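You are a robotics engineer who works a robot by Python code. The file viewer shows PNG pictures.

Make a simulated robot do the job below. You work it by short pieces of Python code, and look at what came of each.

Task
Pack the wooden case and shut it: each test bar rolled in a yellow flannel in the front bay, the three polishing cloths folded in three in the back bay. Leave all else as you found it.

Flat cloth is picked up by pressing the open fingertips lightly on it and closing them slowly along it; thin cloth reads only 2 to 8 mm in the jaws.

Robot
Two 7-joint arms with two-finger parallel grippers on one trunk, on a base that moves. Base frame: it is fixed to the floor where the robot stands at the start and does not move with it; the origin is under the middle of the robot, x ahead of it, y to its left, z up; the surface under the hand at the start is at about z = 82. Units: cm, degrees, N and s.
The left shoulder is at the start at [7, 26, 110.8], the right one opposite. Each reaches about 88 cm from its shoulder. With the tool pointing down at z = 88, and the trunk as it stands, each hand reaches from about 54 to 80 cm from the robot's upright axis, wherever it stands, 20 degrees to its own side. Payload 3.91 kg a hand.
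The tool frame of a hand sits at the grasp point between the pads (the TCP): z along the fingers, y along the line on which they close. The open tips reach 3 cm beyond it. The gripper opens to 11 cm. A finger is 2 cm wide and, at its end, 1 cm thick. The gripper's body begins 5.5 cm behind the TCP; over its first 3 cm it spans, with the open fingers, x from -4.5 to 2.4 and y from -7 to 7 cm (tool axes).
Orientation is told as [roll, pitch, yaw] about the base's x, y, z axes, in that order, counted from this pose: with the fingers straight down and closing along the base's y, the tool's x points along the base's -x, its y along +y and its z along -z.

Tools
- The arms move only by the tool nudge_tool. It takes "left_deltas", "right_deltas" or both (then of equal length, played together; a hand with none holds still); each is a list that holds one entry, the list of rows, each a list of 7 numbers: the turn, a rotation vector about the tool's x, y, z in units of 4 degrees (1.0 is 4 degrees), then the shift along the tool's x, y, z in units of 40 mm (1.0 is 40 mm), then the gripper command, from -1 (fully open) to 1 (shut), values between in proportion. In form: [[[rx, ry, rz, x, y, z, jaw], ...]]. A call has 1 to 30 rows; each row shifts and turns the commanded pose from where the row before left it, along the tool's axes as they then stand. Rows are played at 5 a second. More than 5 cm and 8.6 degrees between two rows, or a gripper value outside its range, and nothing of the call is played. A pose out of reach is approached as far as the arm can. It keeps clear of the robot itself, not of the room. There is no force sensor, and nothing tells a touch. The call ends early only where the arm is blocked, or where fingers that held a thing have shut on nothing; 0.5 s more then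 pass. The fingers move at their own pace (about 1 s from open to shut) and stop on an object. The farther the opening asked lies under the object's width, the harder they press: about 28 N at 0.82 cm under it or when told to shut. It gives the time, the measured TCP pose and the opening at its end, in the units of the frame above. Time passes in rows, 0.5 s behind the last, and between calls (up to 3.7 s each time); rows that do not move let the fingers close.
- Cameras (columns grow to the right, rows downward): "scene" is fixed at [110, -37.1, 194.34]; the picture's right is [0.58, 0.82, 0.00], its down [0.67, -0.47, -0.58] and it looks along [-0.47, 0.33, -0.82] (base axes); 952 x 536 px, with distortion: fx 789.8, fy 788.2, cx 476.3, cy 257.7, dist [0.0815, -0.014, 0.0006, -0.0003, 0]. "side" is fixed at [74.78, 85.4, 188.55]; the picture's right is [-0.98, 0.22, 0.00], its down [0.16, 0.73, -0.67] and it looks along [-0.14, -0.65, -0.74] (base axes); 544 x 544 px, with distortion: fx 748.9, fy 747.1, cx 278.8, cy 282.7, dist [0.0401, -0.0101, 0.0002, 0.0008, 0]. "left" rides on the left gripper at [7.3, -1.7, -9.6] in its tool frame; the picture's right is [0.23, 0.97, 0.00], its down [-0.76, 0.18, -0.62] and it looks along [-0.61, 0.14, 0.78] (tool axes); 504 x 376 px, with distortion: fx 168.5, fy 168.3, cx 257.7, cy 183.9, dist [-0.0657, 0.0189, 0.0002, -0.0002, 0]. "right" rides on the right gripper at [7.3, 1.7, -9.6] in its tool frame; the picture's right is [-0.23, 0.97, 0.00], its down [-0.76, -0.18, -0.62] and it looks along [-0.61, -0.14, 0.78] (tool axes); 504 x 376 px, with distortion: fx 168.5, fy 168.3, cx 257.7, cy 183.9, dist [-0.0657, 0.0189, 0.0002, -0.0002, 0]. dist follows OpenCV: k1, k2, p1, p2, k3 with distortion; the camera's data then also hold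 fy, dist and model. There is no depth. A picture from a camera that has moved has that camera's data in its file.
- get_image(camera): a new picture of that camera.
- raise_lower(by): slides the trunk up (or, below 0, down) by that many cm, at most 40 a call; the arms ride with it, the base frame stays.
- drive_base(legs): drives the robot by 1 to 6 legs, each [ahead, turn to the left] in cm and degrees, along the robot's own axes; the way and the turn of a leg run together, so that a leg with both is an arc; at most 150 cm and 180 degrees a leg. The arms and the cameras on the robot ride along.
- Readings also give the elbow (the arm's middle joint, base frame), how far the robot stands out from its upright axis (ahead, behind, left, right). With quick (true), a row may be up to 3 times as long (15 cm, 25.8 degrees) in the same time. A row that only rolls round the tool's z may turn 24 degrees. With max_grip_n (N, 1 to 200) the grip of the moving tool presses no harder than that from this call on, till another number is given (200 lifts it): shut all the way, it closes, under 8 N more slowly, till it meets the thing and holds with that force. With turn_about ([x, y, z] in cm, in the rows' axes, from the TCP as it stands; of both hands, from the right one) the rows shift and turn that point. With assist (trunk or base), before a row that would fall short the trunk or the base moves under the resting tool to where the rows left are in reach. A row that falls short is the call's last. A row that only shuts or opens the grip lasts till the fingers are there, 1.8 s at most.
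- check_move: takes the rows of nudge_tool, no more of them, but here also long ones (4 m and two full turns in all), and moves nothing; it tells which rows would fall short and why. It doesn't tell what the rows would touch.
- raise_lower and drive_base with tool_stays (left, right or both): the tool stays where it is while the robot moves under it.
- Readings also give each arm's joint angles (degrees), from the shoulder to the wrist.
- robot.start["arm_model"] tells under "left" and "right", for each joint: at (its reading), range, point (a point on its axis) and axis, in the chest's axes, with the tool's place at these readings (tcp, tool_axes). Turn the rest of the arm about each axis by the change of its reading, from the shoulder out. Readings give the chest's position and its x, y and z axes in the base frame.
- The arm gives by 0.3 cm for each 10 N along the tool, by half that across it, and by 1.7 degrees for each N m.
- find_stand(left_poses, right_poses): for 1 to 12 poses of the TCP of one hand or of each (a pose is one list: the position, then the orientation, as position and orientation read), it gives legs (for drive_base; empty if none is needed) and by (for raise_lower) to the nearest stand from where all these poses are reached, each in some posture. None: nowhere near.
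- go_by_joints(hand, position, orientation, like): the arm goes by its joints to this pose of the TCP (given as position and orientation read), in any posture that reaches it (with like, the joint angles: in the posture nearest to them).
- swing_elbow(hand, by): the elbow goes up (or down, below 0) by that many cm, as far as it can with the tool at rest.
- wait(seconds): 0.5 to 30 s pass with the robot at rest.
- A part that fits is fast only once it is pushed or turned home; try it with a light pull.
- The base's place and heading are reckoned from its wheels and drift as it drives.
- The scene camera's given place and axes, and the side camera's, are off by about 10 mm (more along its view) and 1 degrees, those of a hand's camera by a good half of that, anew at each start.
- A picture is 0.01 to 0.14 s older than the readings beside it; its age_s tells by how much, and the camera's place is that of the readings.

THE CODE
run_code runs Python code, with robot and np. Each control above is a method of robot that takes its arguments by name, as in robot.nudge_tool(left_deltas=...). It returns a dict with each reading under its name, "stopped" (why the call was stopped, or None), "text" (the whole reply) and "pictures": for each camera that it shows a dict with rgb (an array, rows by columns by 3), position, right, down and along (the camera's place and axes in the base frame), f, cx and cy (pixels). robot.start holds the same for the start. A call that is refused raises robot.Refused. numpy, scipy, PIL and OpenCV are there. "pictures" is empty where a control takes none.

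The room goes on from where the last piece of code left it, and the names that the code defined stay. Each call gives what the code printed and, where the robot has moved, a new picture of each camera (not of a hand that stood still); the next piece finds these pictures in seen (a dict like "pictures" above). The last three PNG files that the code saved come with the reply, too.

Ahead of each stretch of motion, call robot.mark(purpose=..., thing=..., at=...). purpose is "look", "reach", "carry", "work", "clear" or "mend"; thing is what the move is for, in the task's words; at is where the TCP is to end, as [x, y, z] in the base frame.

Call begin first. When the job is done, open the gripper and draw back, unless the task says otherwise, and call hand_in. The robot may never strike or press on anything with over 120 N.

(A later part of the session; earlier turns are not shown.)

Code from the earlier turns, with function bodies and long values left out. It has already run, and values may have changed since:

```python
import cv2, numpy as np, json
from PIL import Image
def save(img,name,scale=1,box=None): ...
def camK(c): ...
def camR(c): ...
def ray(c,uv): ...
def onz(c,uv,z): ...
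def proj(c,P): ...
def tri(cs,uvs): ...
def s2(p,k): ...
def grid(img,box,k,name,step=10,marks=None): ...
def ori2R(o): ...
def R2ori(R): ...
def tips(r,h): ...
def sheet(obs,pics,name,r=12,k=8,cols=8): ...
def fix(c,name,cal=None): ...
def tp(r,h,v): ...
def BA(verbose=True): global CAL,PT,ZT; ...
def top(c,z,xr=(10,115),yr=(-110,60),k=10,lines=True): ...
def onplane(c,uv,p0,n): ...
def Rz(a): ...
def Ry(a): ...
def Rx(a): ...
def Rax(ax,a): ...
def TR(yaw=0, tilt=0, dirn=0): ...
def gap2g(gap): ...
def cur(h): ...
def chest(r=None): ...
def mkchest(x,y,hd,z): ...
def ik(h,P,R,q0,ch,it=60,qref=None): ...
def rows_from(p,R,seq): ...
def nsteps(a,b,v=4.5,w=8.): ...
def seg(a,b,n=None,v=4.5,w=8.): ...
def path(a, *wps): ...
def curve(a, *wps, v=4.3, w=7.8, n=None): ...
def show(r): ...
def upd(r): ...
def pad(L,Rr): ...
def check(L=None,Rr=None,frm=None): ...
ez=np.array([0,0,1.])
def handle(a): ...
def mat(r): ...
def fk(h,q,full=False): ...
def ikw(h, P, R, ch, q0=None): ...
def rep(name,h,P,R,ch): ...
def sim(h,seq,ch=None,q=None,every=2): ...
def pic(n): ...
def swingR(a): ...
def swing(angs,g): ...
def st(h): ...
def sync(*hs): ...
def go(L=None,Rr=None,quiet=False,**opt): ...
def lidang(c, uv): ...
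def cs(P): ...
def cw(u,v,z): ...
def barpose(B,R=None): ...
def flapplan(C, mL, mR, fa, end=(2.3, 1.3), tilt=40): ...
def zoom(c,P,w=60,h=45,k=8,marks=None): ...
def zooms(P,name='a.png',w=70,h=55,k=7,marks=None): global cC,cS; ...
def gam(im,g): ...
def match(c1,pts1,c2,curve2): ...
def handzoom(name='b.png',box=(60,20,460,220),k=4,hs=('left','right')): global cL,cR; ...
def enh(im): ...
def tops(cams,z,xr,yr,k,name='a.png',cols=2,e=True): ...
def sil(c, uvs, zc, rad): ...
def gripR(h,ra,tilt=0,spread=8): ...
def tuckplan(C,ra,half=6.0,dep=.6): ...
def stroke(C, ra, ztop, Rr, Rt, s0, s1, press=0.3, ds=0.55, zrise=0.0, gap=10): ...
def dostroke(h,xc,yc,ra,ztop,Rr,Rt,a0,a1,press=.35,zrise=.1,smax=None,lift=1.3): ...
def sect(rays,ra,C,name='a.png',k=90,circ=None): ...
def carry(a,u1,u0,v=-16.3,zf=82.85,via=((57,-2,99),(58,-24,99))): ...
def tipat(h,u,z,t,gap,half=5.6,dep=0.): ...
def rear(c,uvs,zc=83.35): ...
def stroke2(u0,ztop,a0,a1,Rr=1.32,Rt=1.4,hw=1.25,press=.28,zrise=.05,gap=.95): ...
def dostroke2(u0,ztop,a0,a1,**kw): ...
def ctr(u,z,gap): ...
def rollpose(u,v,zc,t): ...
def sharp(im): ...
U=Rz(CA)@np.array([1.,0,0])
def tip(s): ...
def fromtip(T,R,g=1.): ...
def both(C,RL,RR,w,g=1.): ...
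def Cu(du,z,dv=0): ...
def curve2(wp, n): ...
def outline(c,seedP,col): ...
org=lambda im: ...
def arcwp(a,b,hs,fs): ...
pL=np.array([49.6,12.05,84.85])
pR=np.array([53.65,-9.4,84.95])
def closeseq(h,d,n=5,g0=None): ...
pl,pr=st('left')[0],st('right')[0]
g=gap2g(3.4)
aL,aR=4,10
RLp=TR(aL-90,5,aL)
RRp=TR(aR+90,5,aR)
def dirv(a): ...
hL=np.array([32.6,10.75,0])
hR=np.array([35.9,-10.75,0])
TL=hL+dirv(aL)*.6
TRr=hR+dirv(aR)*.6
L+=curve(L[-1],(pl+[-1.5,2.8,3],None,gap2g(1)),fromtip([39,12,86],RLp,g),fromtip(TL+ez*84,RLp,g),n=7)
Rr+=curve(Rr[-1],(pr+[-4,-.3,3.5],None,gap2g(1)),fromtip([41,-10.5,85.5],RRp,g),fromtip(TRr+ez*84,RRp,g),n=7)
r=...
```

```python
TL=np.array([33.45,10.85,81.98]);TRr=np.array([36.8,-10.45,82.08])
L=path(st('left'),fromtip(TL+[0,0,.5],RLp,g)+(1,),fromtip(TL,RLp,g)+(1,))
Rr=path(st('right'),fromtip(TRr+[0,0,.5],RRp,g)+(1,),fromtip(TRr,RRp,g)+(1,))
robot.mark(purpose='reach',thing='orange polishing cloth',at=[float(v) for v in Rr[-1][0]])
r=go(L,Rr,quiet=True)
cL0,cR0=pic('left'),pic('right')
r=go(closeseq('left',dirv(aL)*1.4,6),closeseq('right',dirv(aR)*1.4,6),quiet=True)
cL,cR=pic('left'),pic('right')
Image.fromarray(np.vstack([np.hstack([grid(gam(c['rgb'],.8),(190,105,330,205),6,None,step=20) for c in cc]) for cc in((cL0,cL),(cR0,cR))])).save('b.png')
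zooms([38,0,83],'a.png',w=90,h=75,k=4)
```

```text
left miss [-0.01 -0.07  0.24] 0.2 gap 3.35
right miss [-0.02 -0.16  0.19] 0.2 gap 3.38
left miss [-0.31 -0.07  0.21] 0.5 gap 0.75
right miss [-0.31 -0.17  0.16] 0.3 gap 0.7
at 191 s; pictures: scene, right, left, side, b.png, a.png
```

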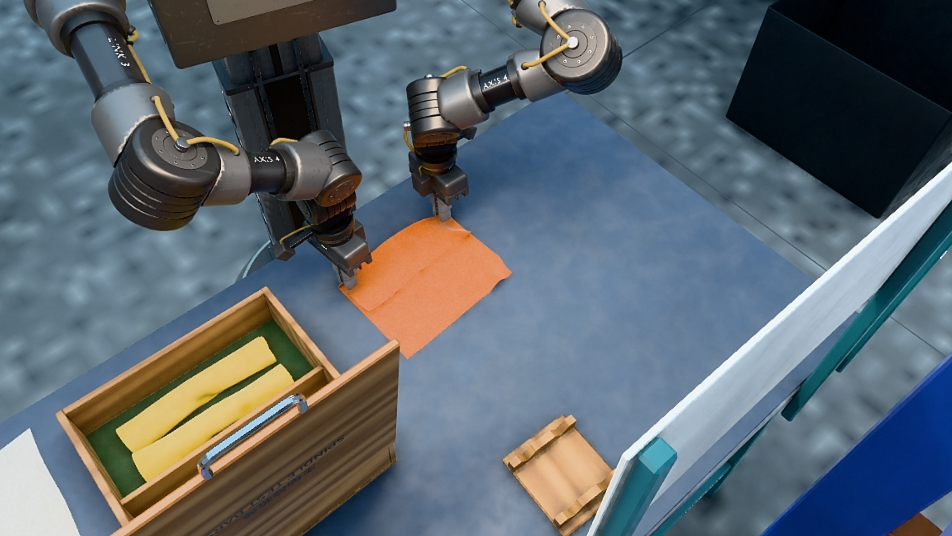

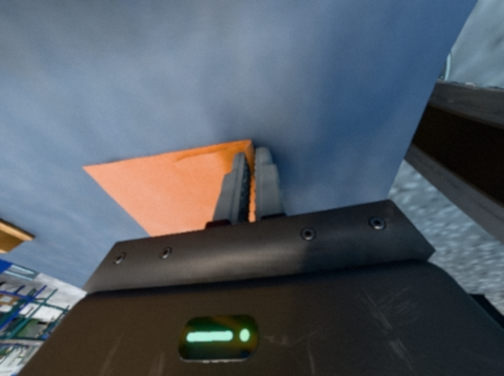

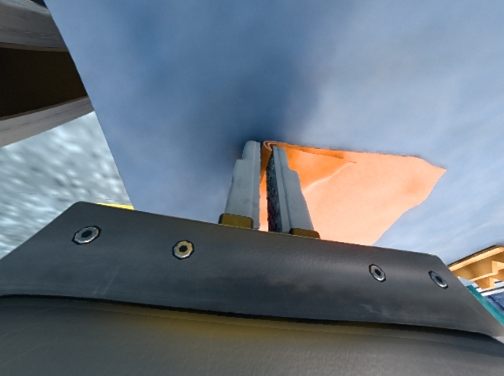

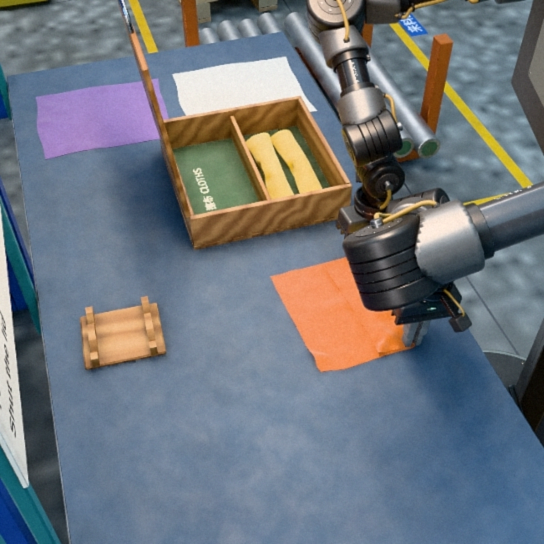

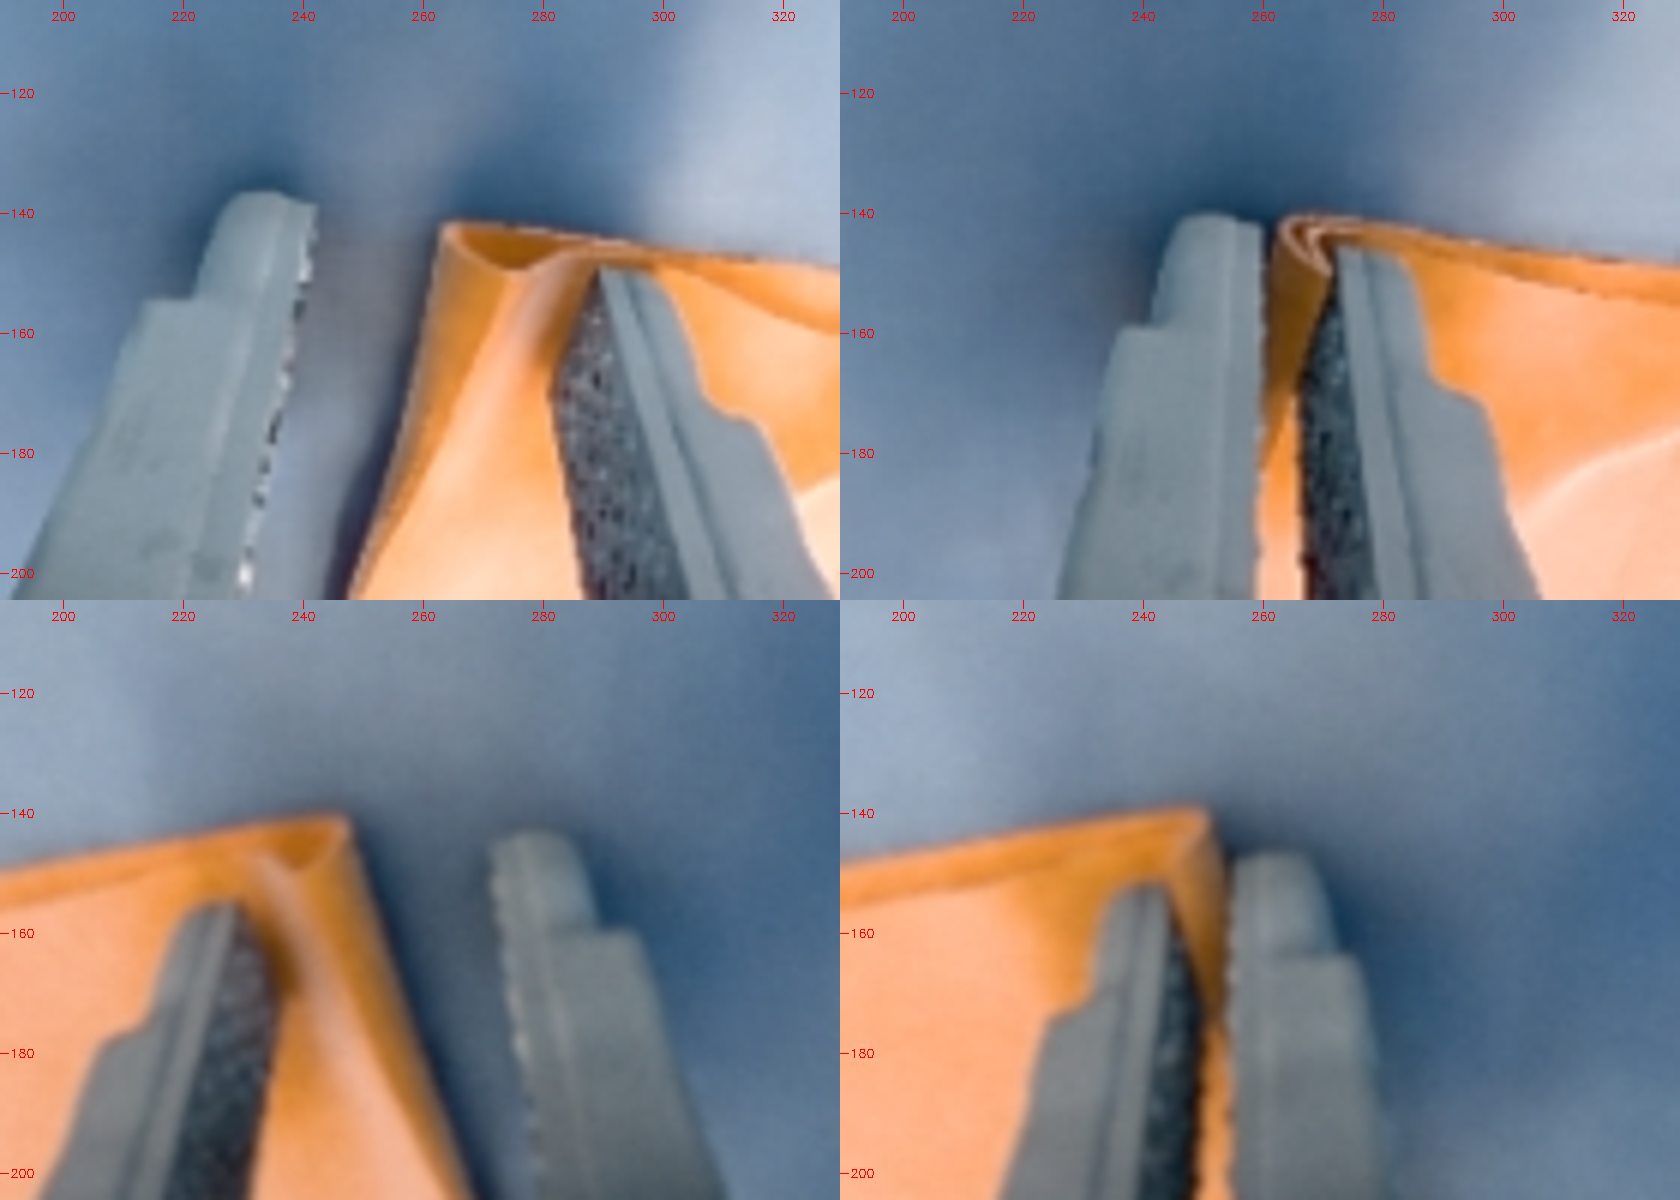

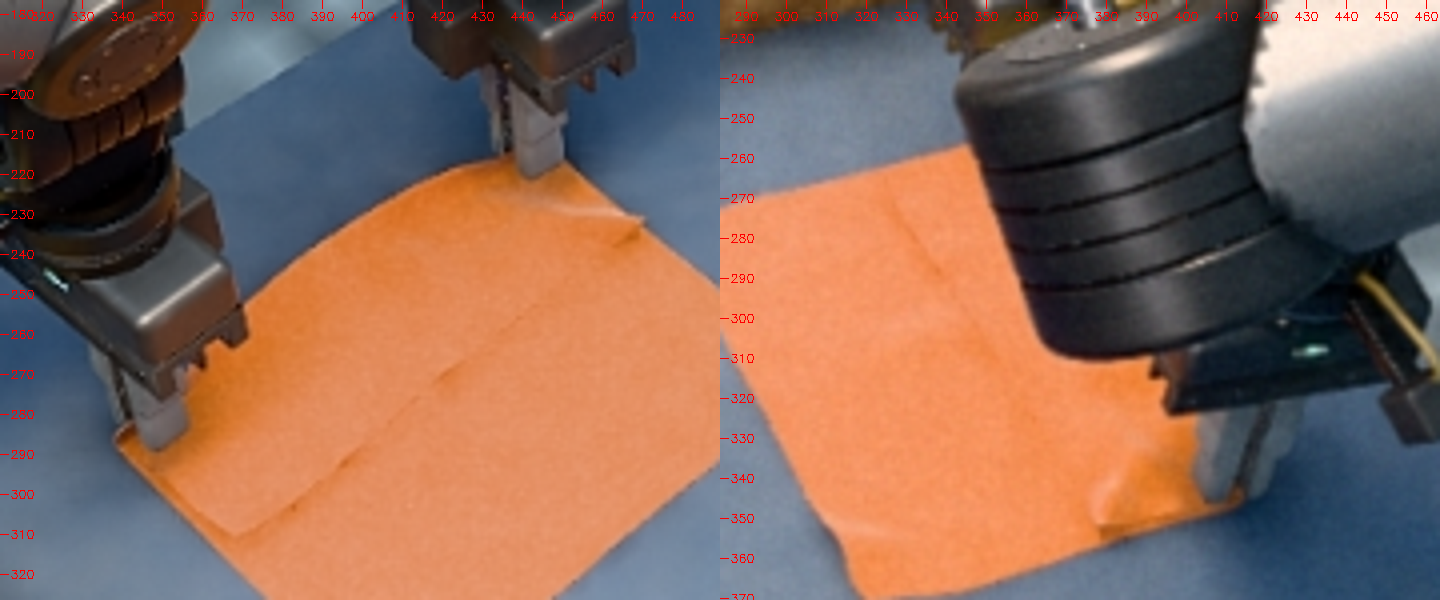

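```python
tl,tr=tip(st('left')),tip(st('right'))
eL=np.array([50.5,12.35,0]);eR=np.array([53.95,-8.5,0]);fs=[.05,.22,.48,.76,.93,1];hs=[2.2,4.8,6.2,5.0,2.7,1.2]
wl=arcwp(tl,eL,hs,fs);wr=arcwp(tr,eR,hs,fs)
wp=[(fromtip(a,TR(aL+(9.7-aL)*f-90,5-17*f,9.7)),fromtip(b,TR(99.7,5-13*f,9.7))) for a,b,f in zip(wl,wr,fs)]
L,Rr=curve2(wp,11)
sim('left',L,every=5);sim('right',Rr,every=5)
r=check(L,Rr)
def endview(name='b.png',box=(100,70,420,220),k=4):
    global cL,cR
    cL,cR=pic('left'),pic('right');Image.fromarray(np.vstack([grid(gam(c['rgb'],.85),box,k,None,step=20) for c in(cL,cR)])).save(name)
if 'every row' in r['text']:
    robot.mark(purpose='work',thing='orange polishing cloth',at=[float(v) for v in Rr[-1][0]])
    r=go(L,Rr,quiet=True);endview()
    cC=pic('scene');cS=pic('side');tops([cC,cS,cL,cR],82.6,(35,62),(-18,20),20,'a.png',e=False)
```

```text
1 [35.2  10.97 86.77] err 0.0 m 18 [  81   16 -125  126  -66  -32  121] [ 48.  27. 123.]
6 [43.24 11.72 91.15] err 0.0 m 21 [  88   26 -118  115  -63  -10  103] [ 48.  33. 128.]
11 [51.11 12.46 86.13] err 0.0 m 22 [  81   24 -116   86  -62    6   81] [ 48.  32. 124.]
1 [ 38.52 -10.18  86.79] err 0.0 m 22 [  82    2 -119  105  -62  -19   83] [ 40. -31. 124.]
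6 [46.53 -9.3  91.16] err 0.0 m 20 [  88   -2 -117   87  -64    1   70] [ 40. -29. 128.]
11 [54.36 -8.43 86.17] err 0.0 m 6 [  79  -17 -125   39  -67   23   43] [ 39. -19. 122.]
every row is in reach
left miss [-0.07 -0.12  0.01] 0.4 gap 0.23
right miss [-0.06 -0.17 -0.03] 0.3 gap 0.26
at 194 s; pictures: scene, right, left, side, b.png, a.png
```

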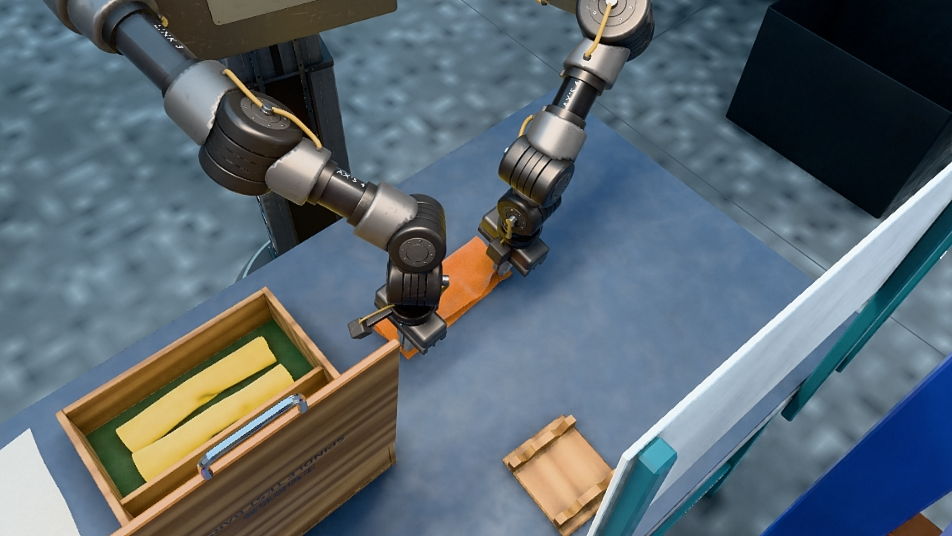

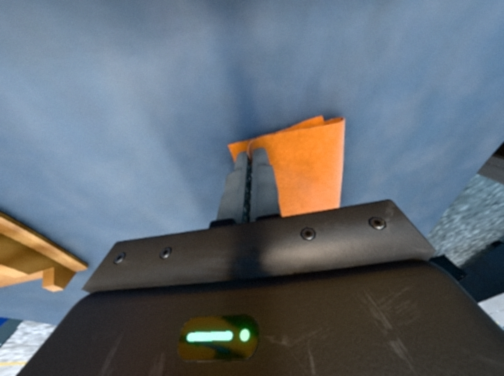

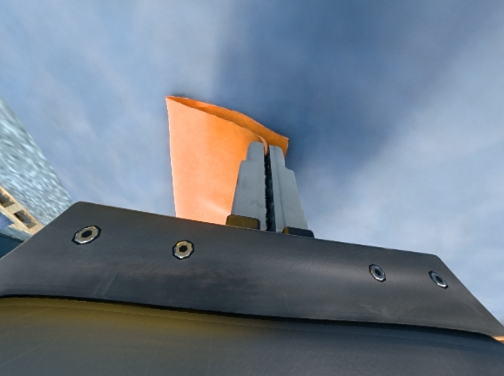

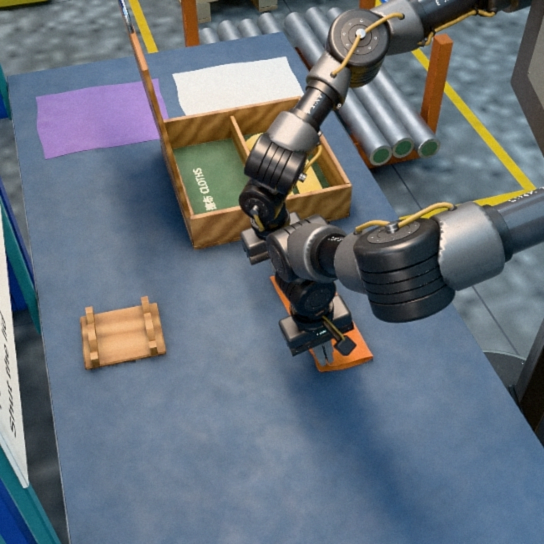

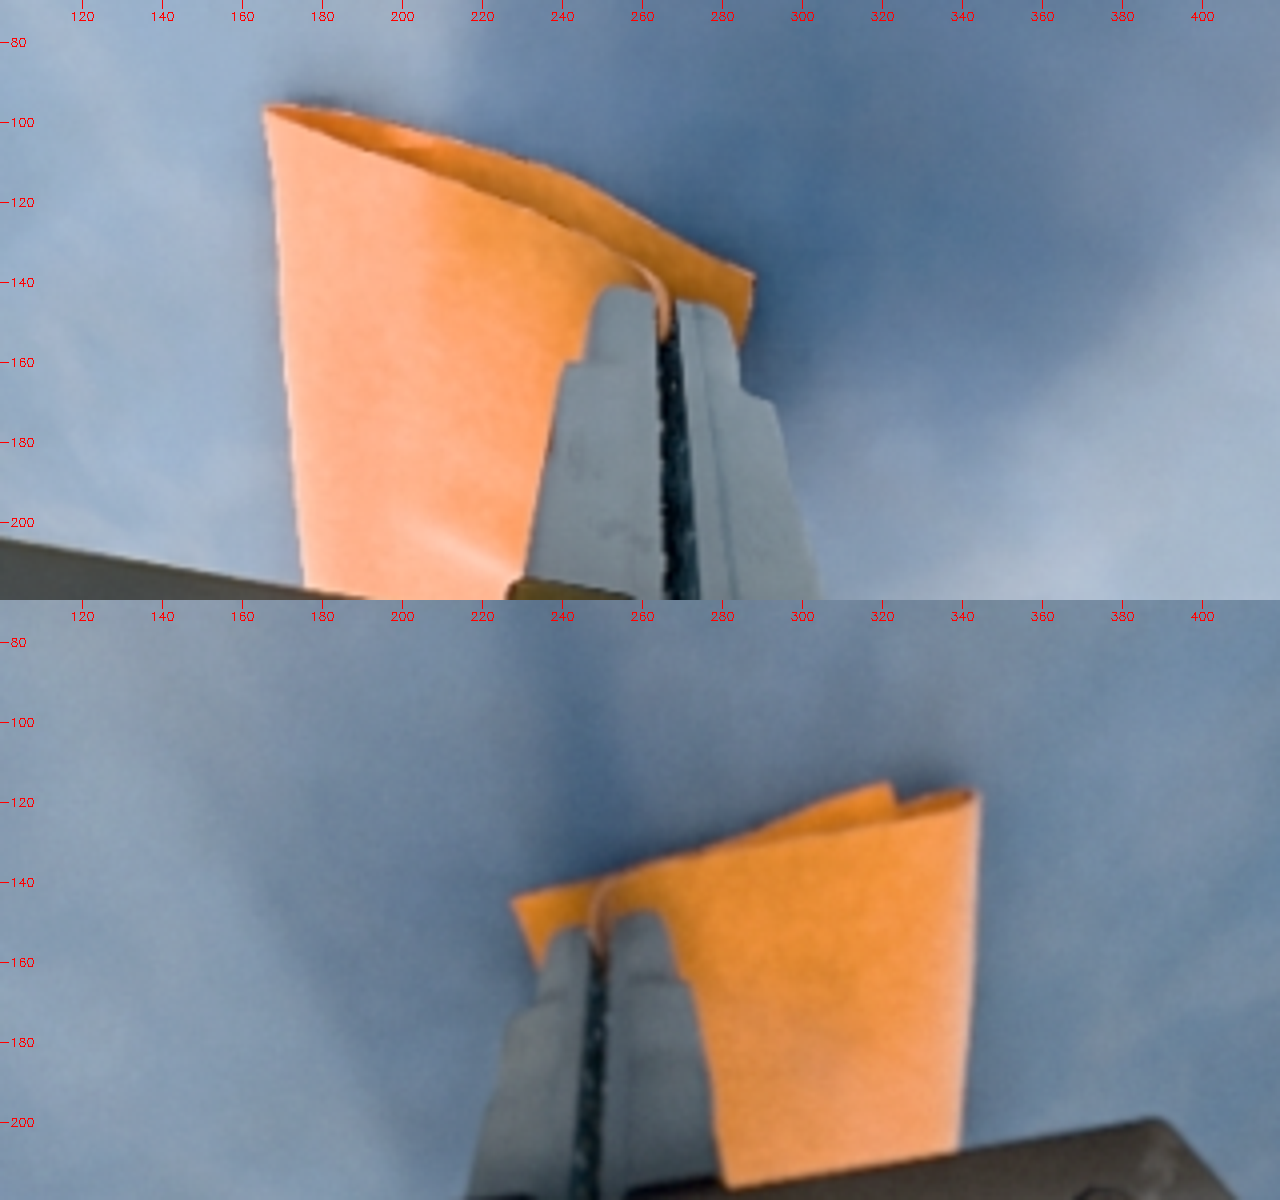

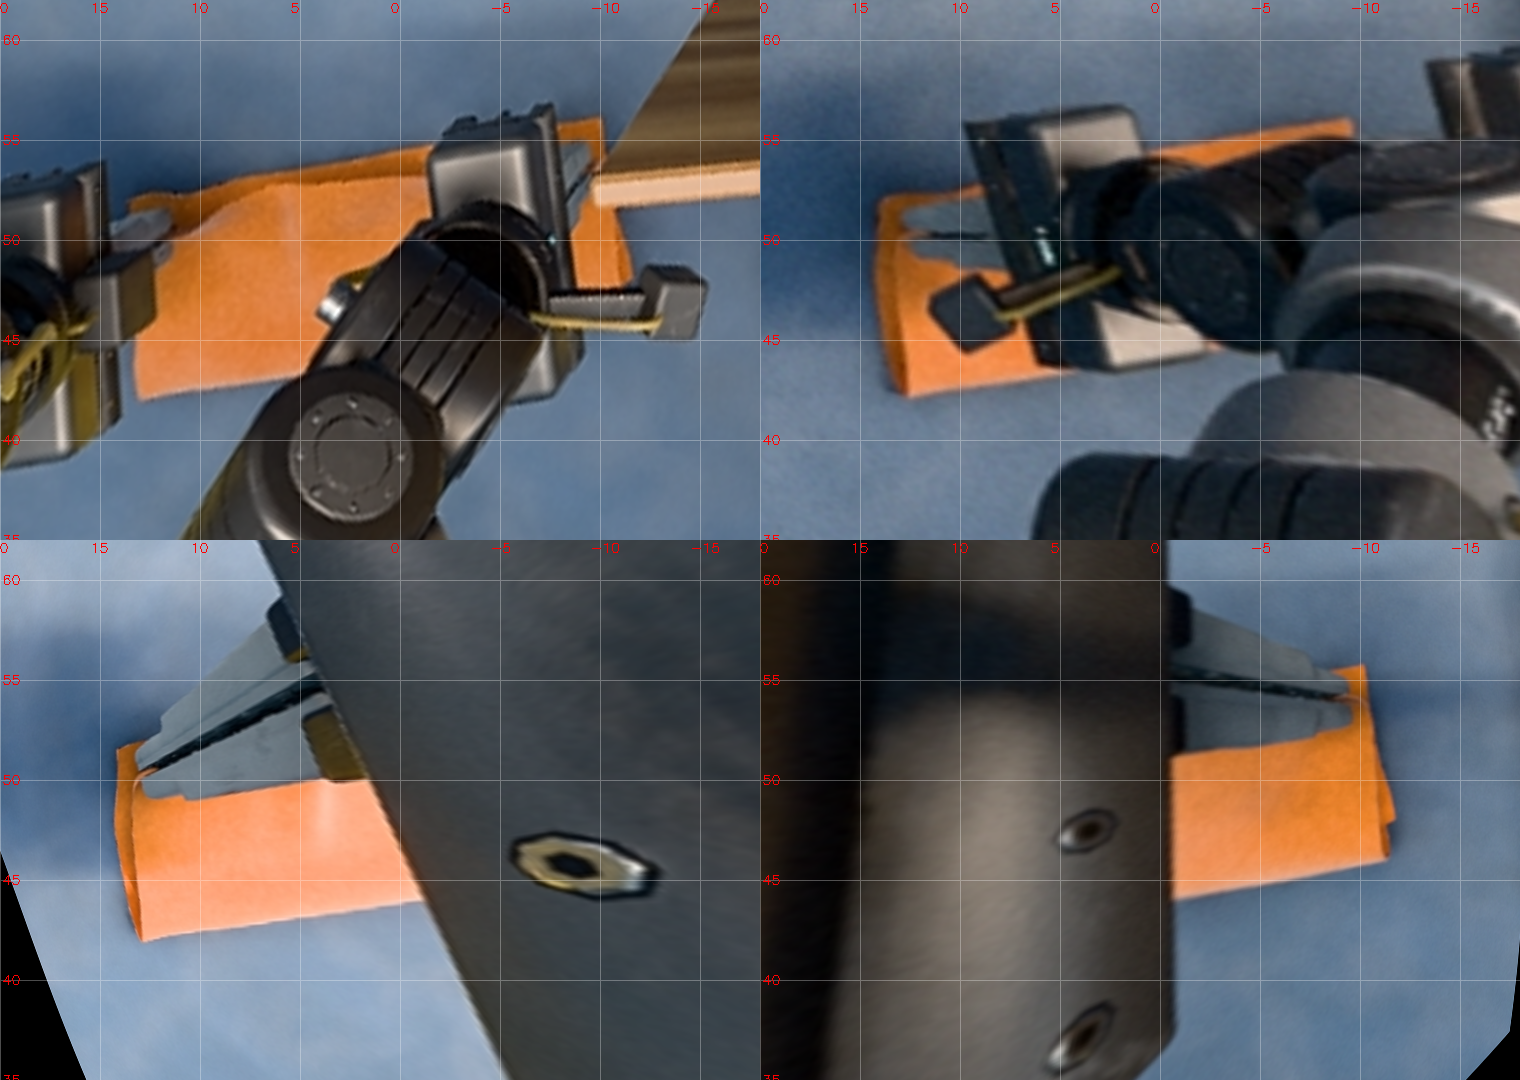

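```python
tl,tr=tip(st('left')),tip(st('right'));RLc,RRc=st('left')[1],st('right')[1];a=9.5;u=dirv(a);v=dirv(a+90)
g2=gap2g(2.4);g=gap2g(5.6);RLp=TR(a-90,4,a);RRp=TR(a+90,4,a)
TL=np.array([42.3,11.0,0])+u*1.8;TRr=np.array([45.75,-9.55,0])+u*1.8
def rel(h,t,Rc,Rp,T):
    s=path(st(h),fromtip(t+u*.3-ez*.15,Rc,gap2g(1.3))+(1,),fromtip(t+u*1.2-ez*.2,Rc,g2)+(1,),fromtip(t+u*2.6+ez*.1,Rp,g2)+(2,))
    return s+curve(s[-1],fromtip(t+u*2+ez*2.4,Rp,gap2g(3.5)),fromtip(T+u*3+ez*86,Rp,g),fromtip(T+ez*84.6,Rp,g),n=6)
L=rel('left',tl,RLc,RLp,TL);Rr=rel('right',tr,RRc,RRp,TRr)
sim('right',Rr,every=2)
r=check(L,Rr)
if 'every row' in r['text']:
    robot.mark(purpose='reach',thing='orange polishing cloth',at=[float(x) for x in TRr+ez*85.3])
    r=go(L,Rr,quiet=True);endview()
    cC=pic('scene');cS=pic('side');tops([cC,cS,cL,cR],82.6,(35,62),(-18,20),20,'a.png',e=False)
```

```text
1 [54.66 -8.38 86.02] err 0.0 m 5 [  79  -18 -127   38  -66   24   43] [ 39. -19. 122.]
3 [55.93 -8.17 86.13] err 0.0 m 9 [  79  -14 -119   44  -65   12   44] [ 39. -21. 122.]
5 [56.   -8.16 88.14] err 0.0 m 16 [  80   -7 -111   58  -65   -1   49] [ 40. -25. 123.]
7 [52.54 -8.53 88.94] err 0.0 m 19 [  82   -3 -112   72  -65   -4   58] [ 40. -28. 125.]
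9 [48.88 -9.   88.6 ] err 0.0 m 20 [  83   -1 -113   83  -64   -8   65] [ 40. -29. 125.]
10 [47.32 -9.29 87.59] err 0.0 m 20 [  82    0 -114   86  -64  -10   67] [ 40. -30. 124.]
every row is in reach
left miss [-0.03 -0.02 -0.02] 0.3 gap 5.41
right miss [-0.01 -0.13 -0.07] 0.1 gap 5.46
at 196 s; pictures: scene, right, left, side, b.png, a.png
```

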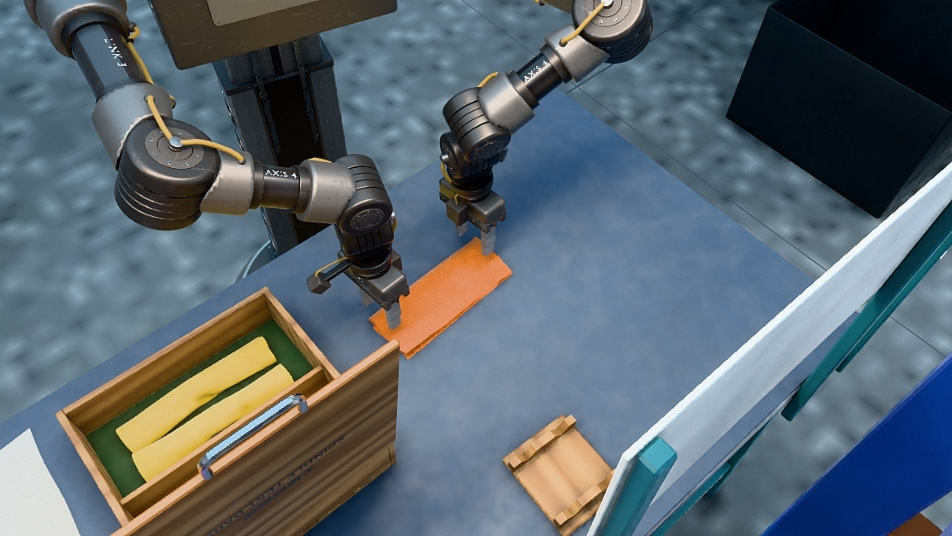

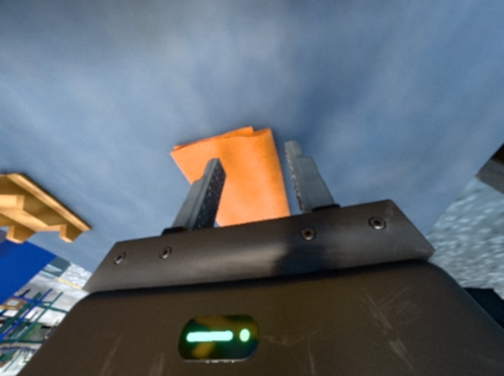

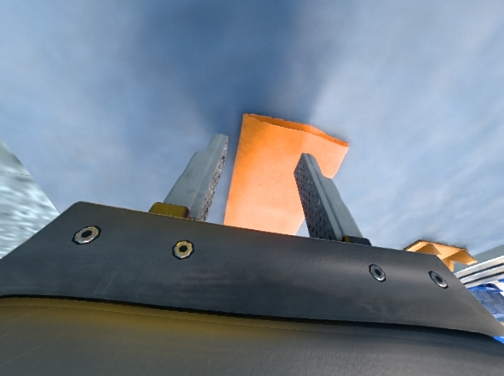

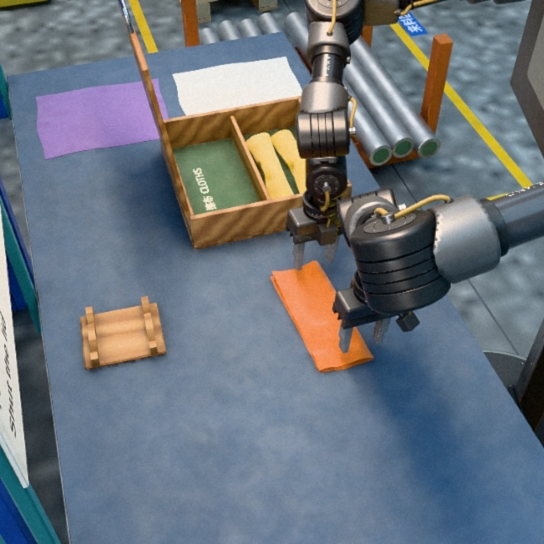

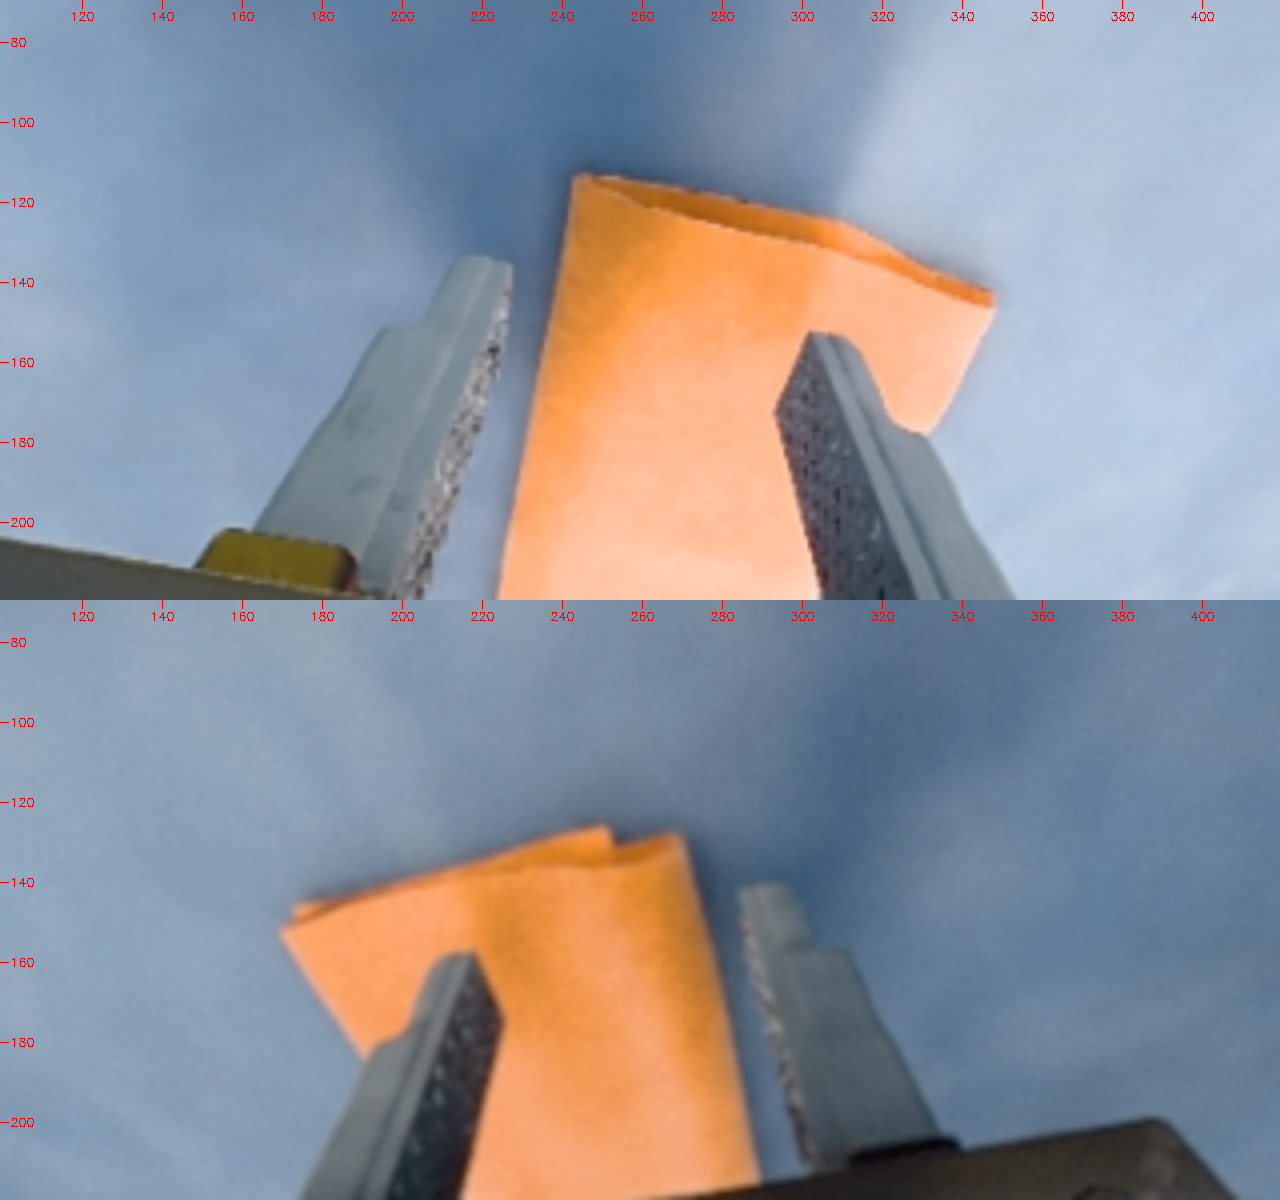

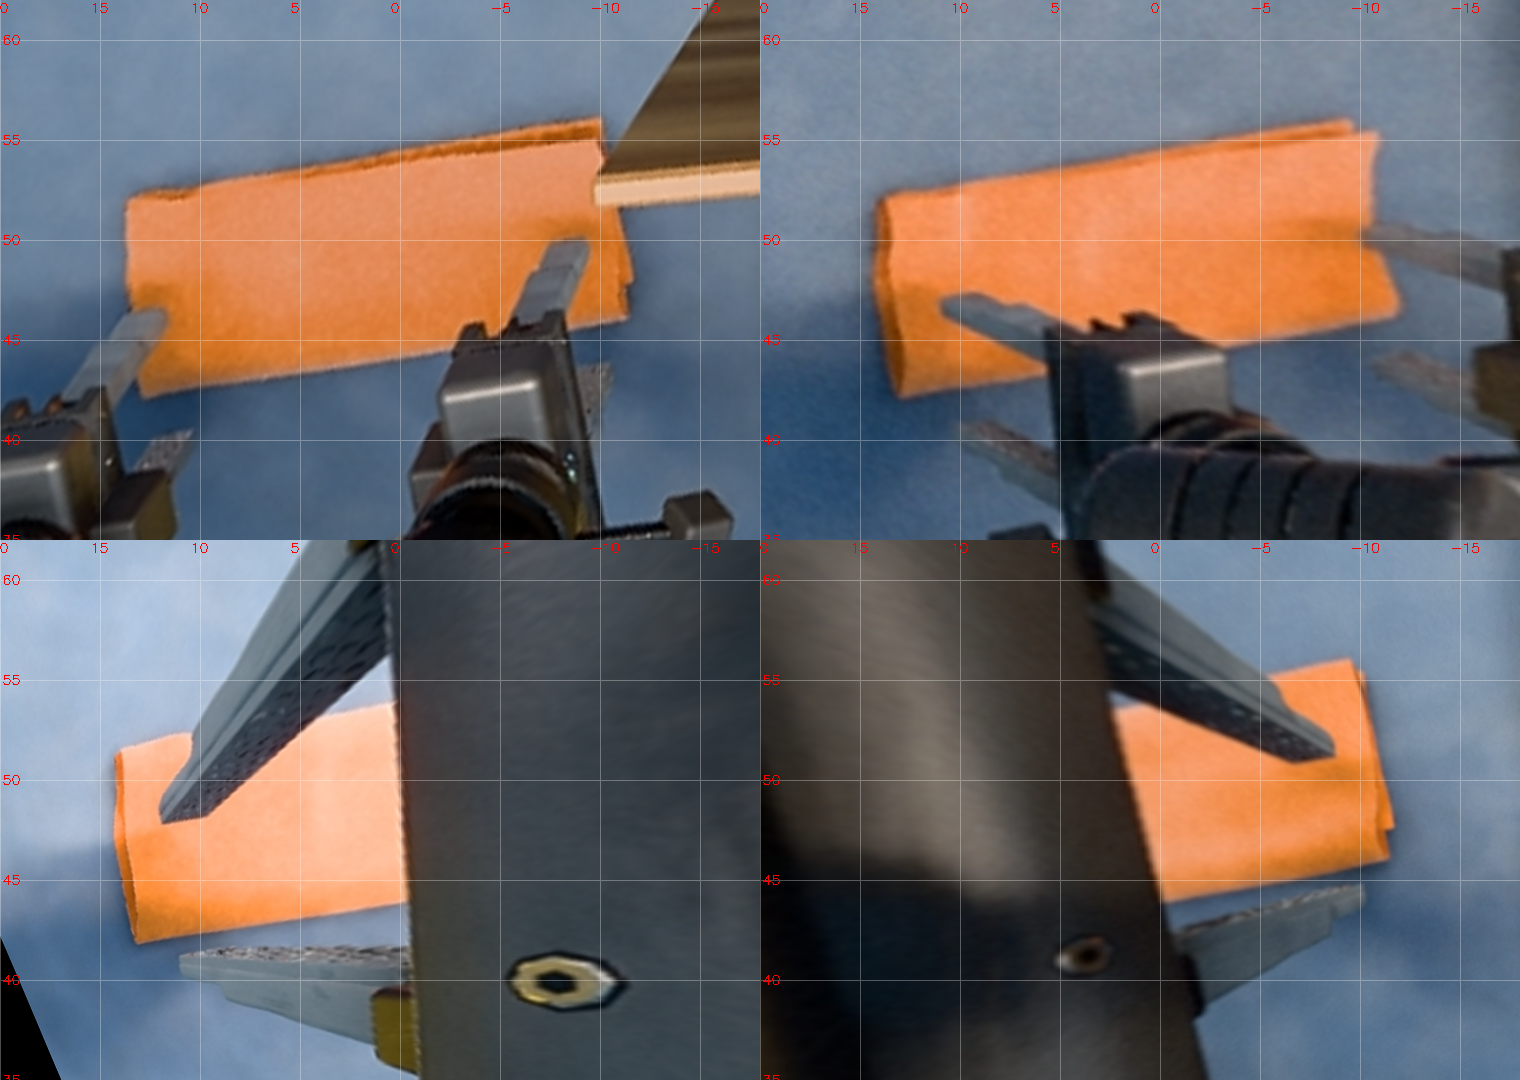

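```python
TLz=TL+ez*82.05;TRz=TRr+ez*82.14+[0,.1,0]
L=path(st('left'),fromtip(TLz+[0,0,.6],RLp,g)+(1,),fromtip(TLz,RLp,g)+(1,))
Rr=path(st('right'),fromtip(TRz+[0,0,.6],RRp,g)+(1,),fromtip(TRz,RRp,g)+(1,))
r=go(L,Rr,quiet=True)
cL0,cR0=pic('left'),pic('right')
r=go(closeseq('left',u*2.5-ez*.05,8),closeseq('right',u*2.5-ez*.05,8),quiet=True)
cL,cR=pic('left'),pic('right')
Image.fromarray(np.vstack([np.hstack([grid(gam(c['rgb'],.9),(175,105,345,215),5,None,step=20) for c in cc]) for cc in((cL0,cL),(cR0,cR))])).save('b.png')
zooms([48,0,83],'a.png',w=90,h=75,k=4)
```

```text
left miss [ 0.1  -0.09  0.21] 0.3 gap 5.62
right miss [ 0.13 -0.09  0.18] 0.2 gap 5.64
left miss [-0.39 -0.17  0.25] 0.4 gap 1.27
right miss [-0.37 -0.17  0.27] 0.2 gap 0.88
at 200 s; pictures: scene, right, left, side, b.png, a.png
```

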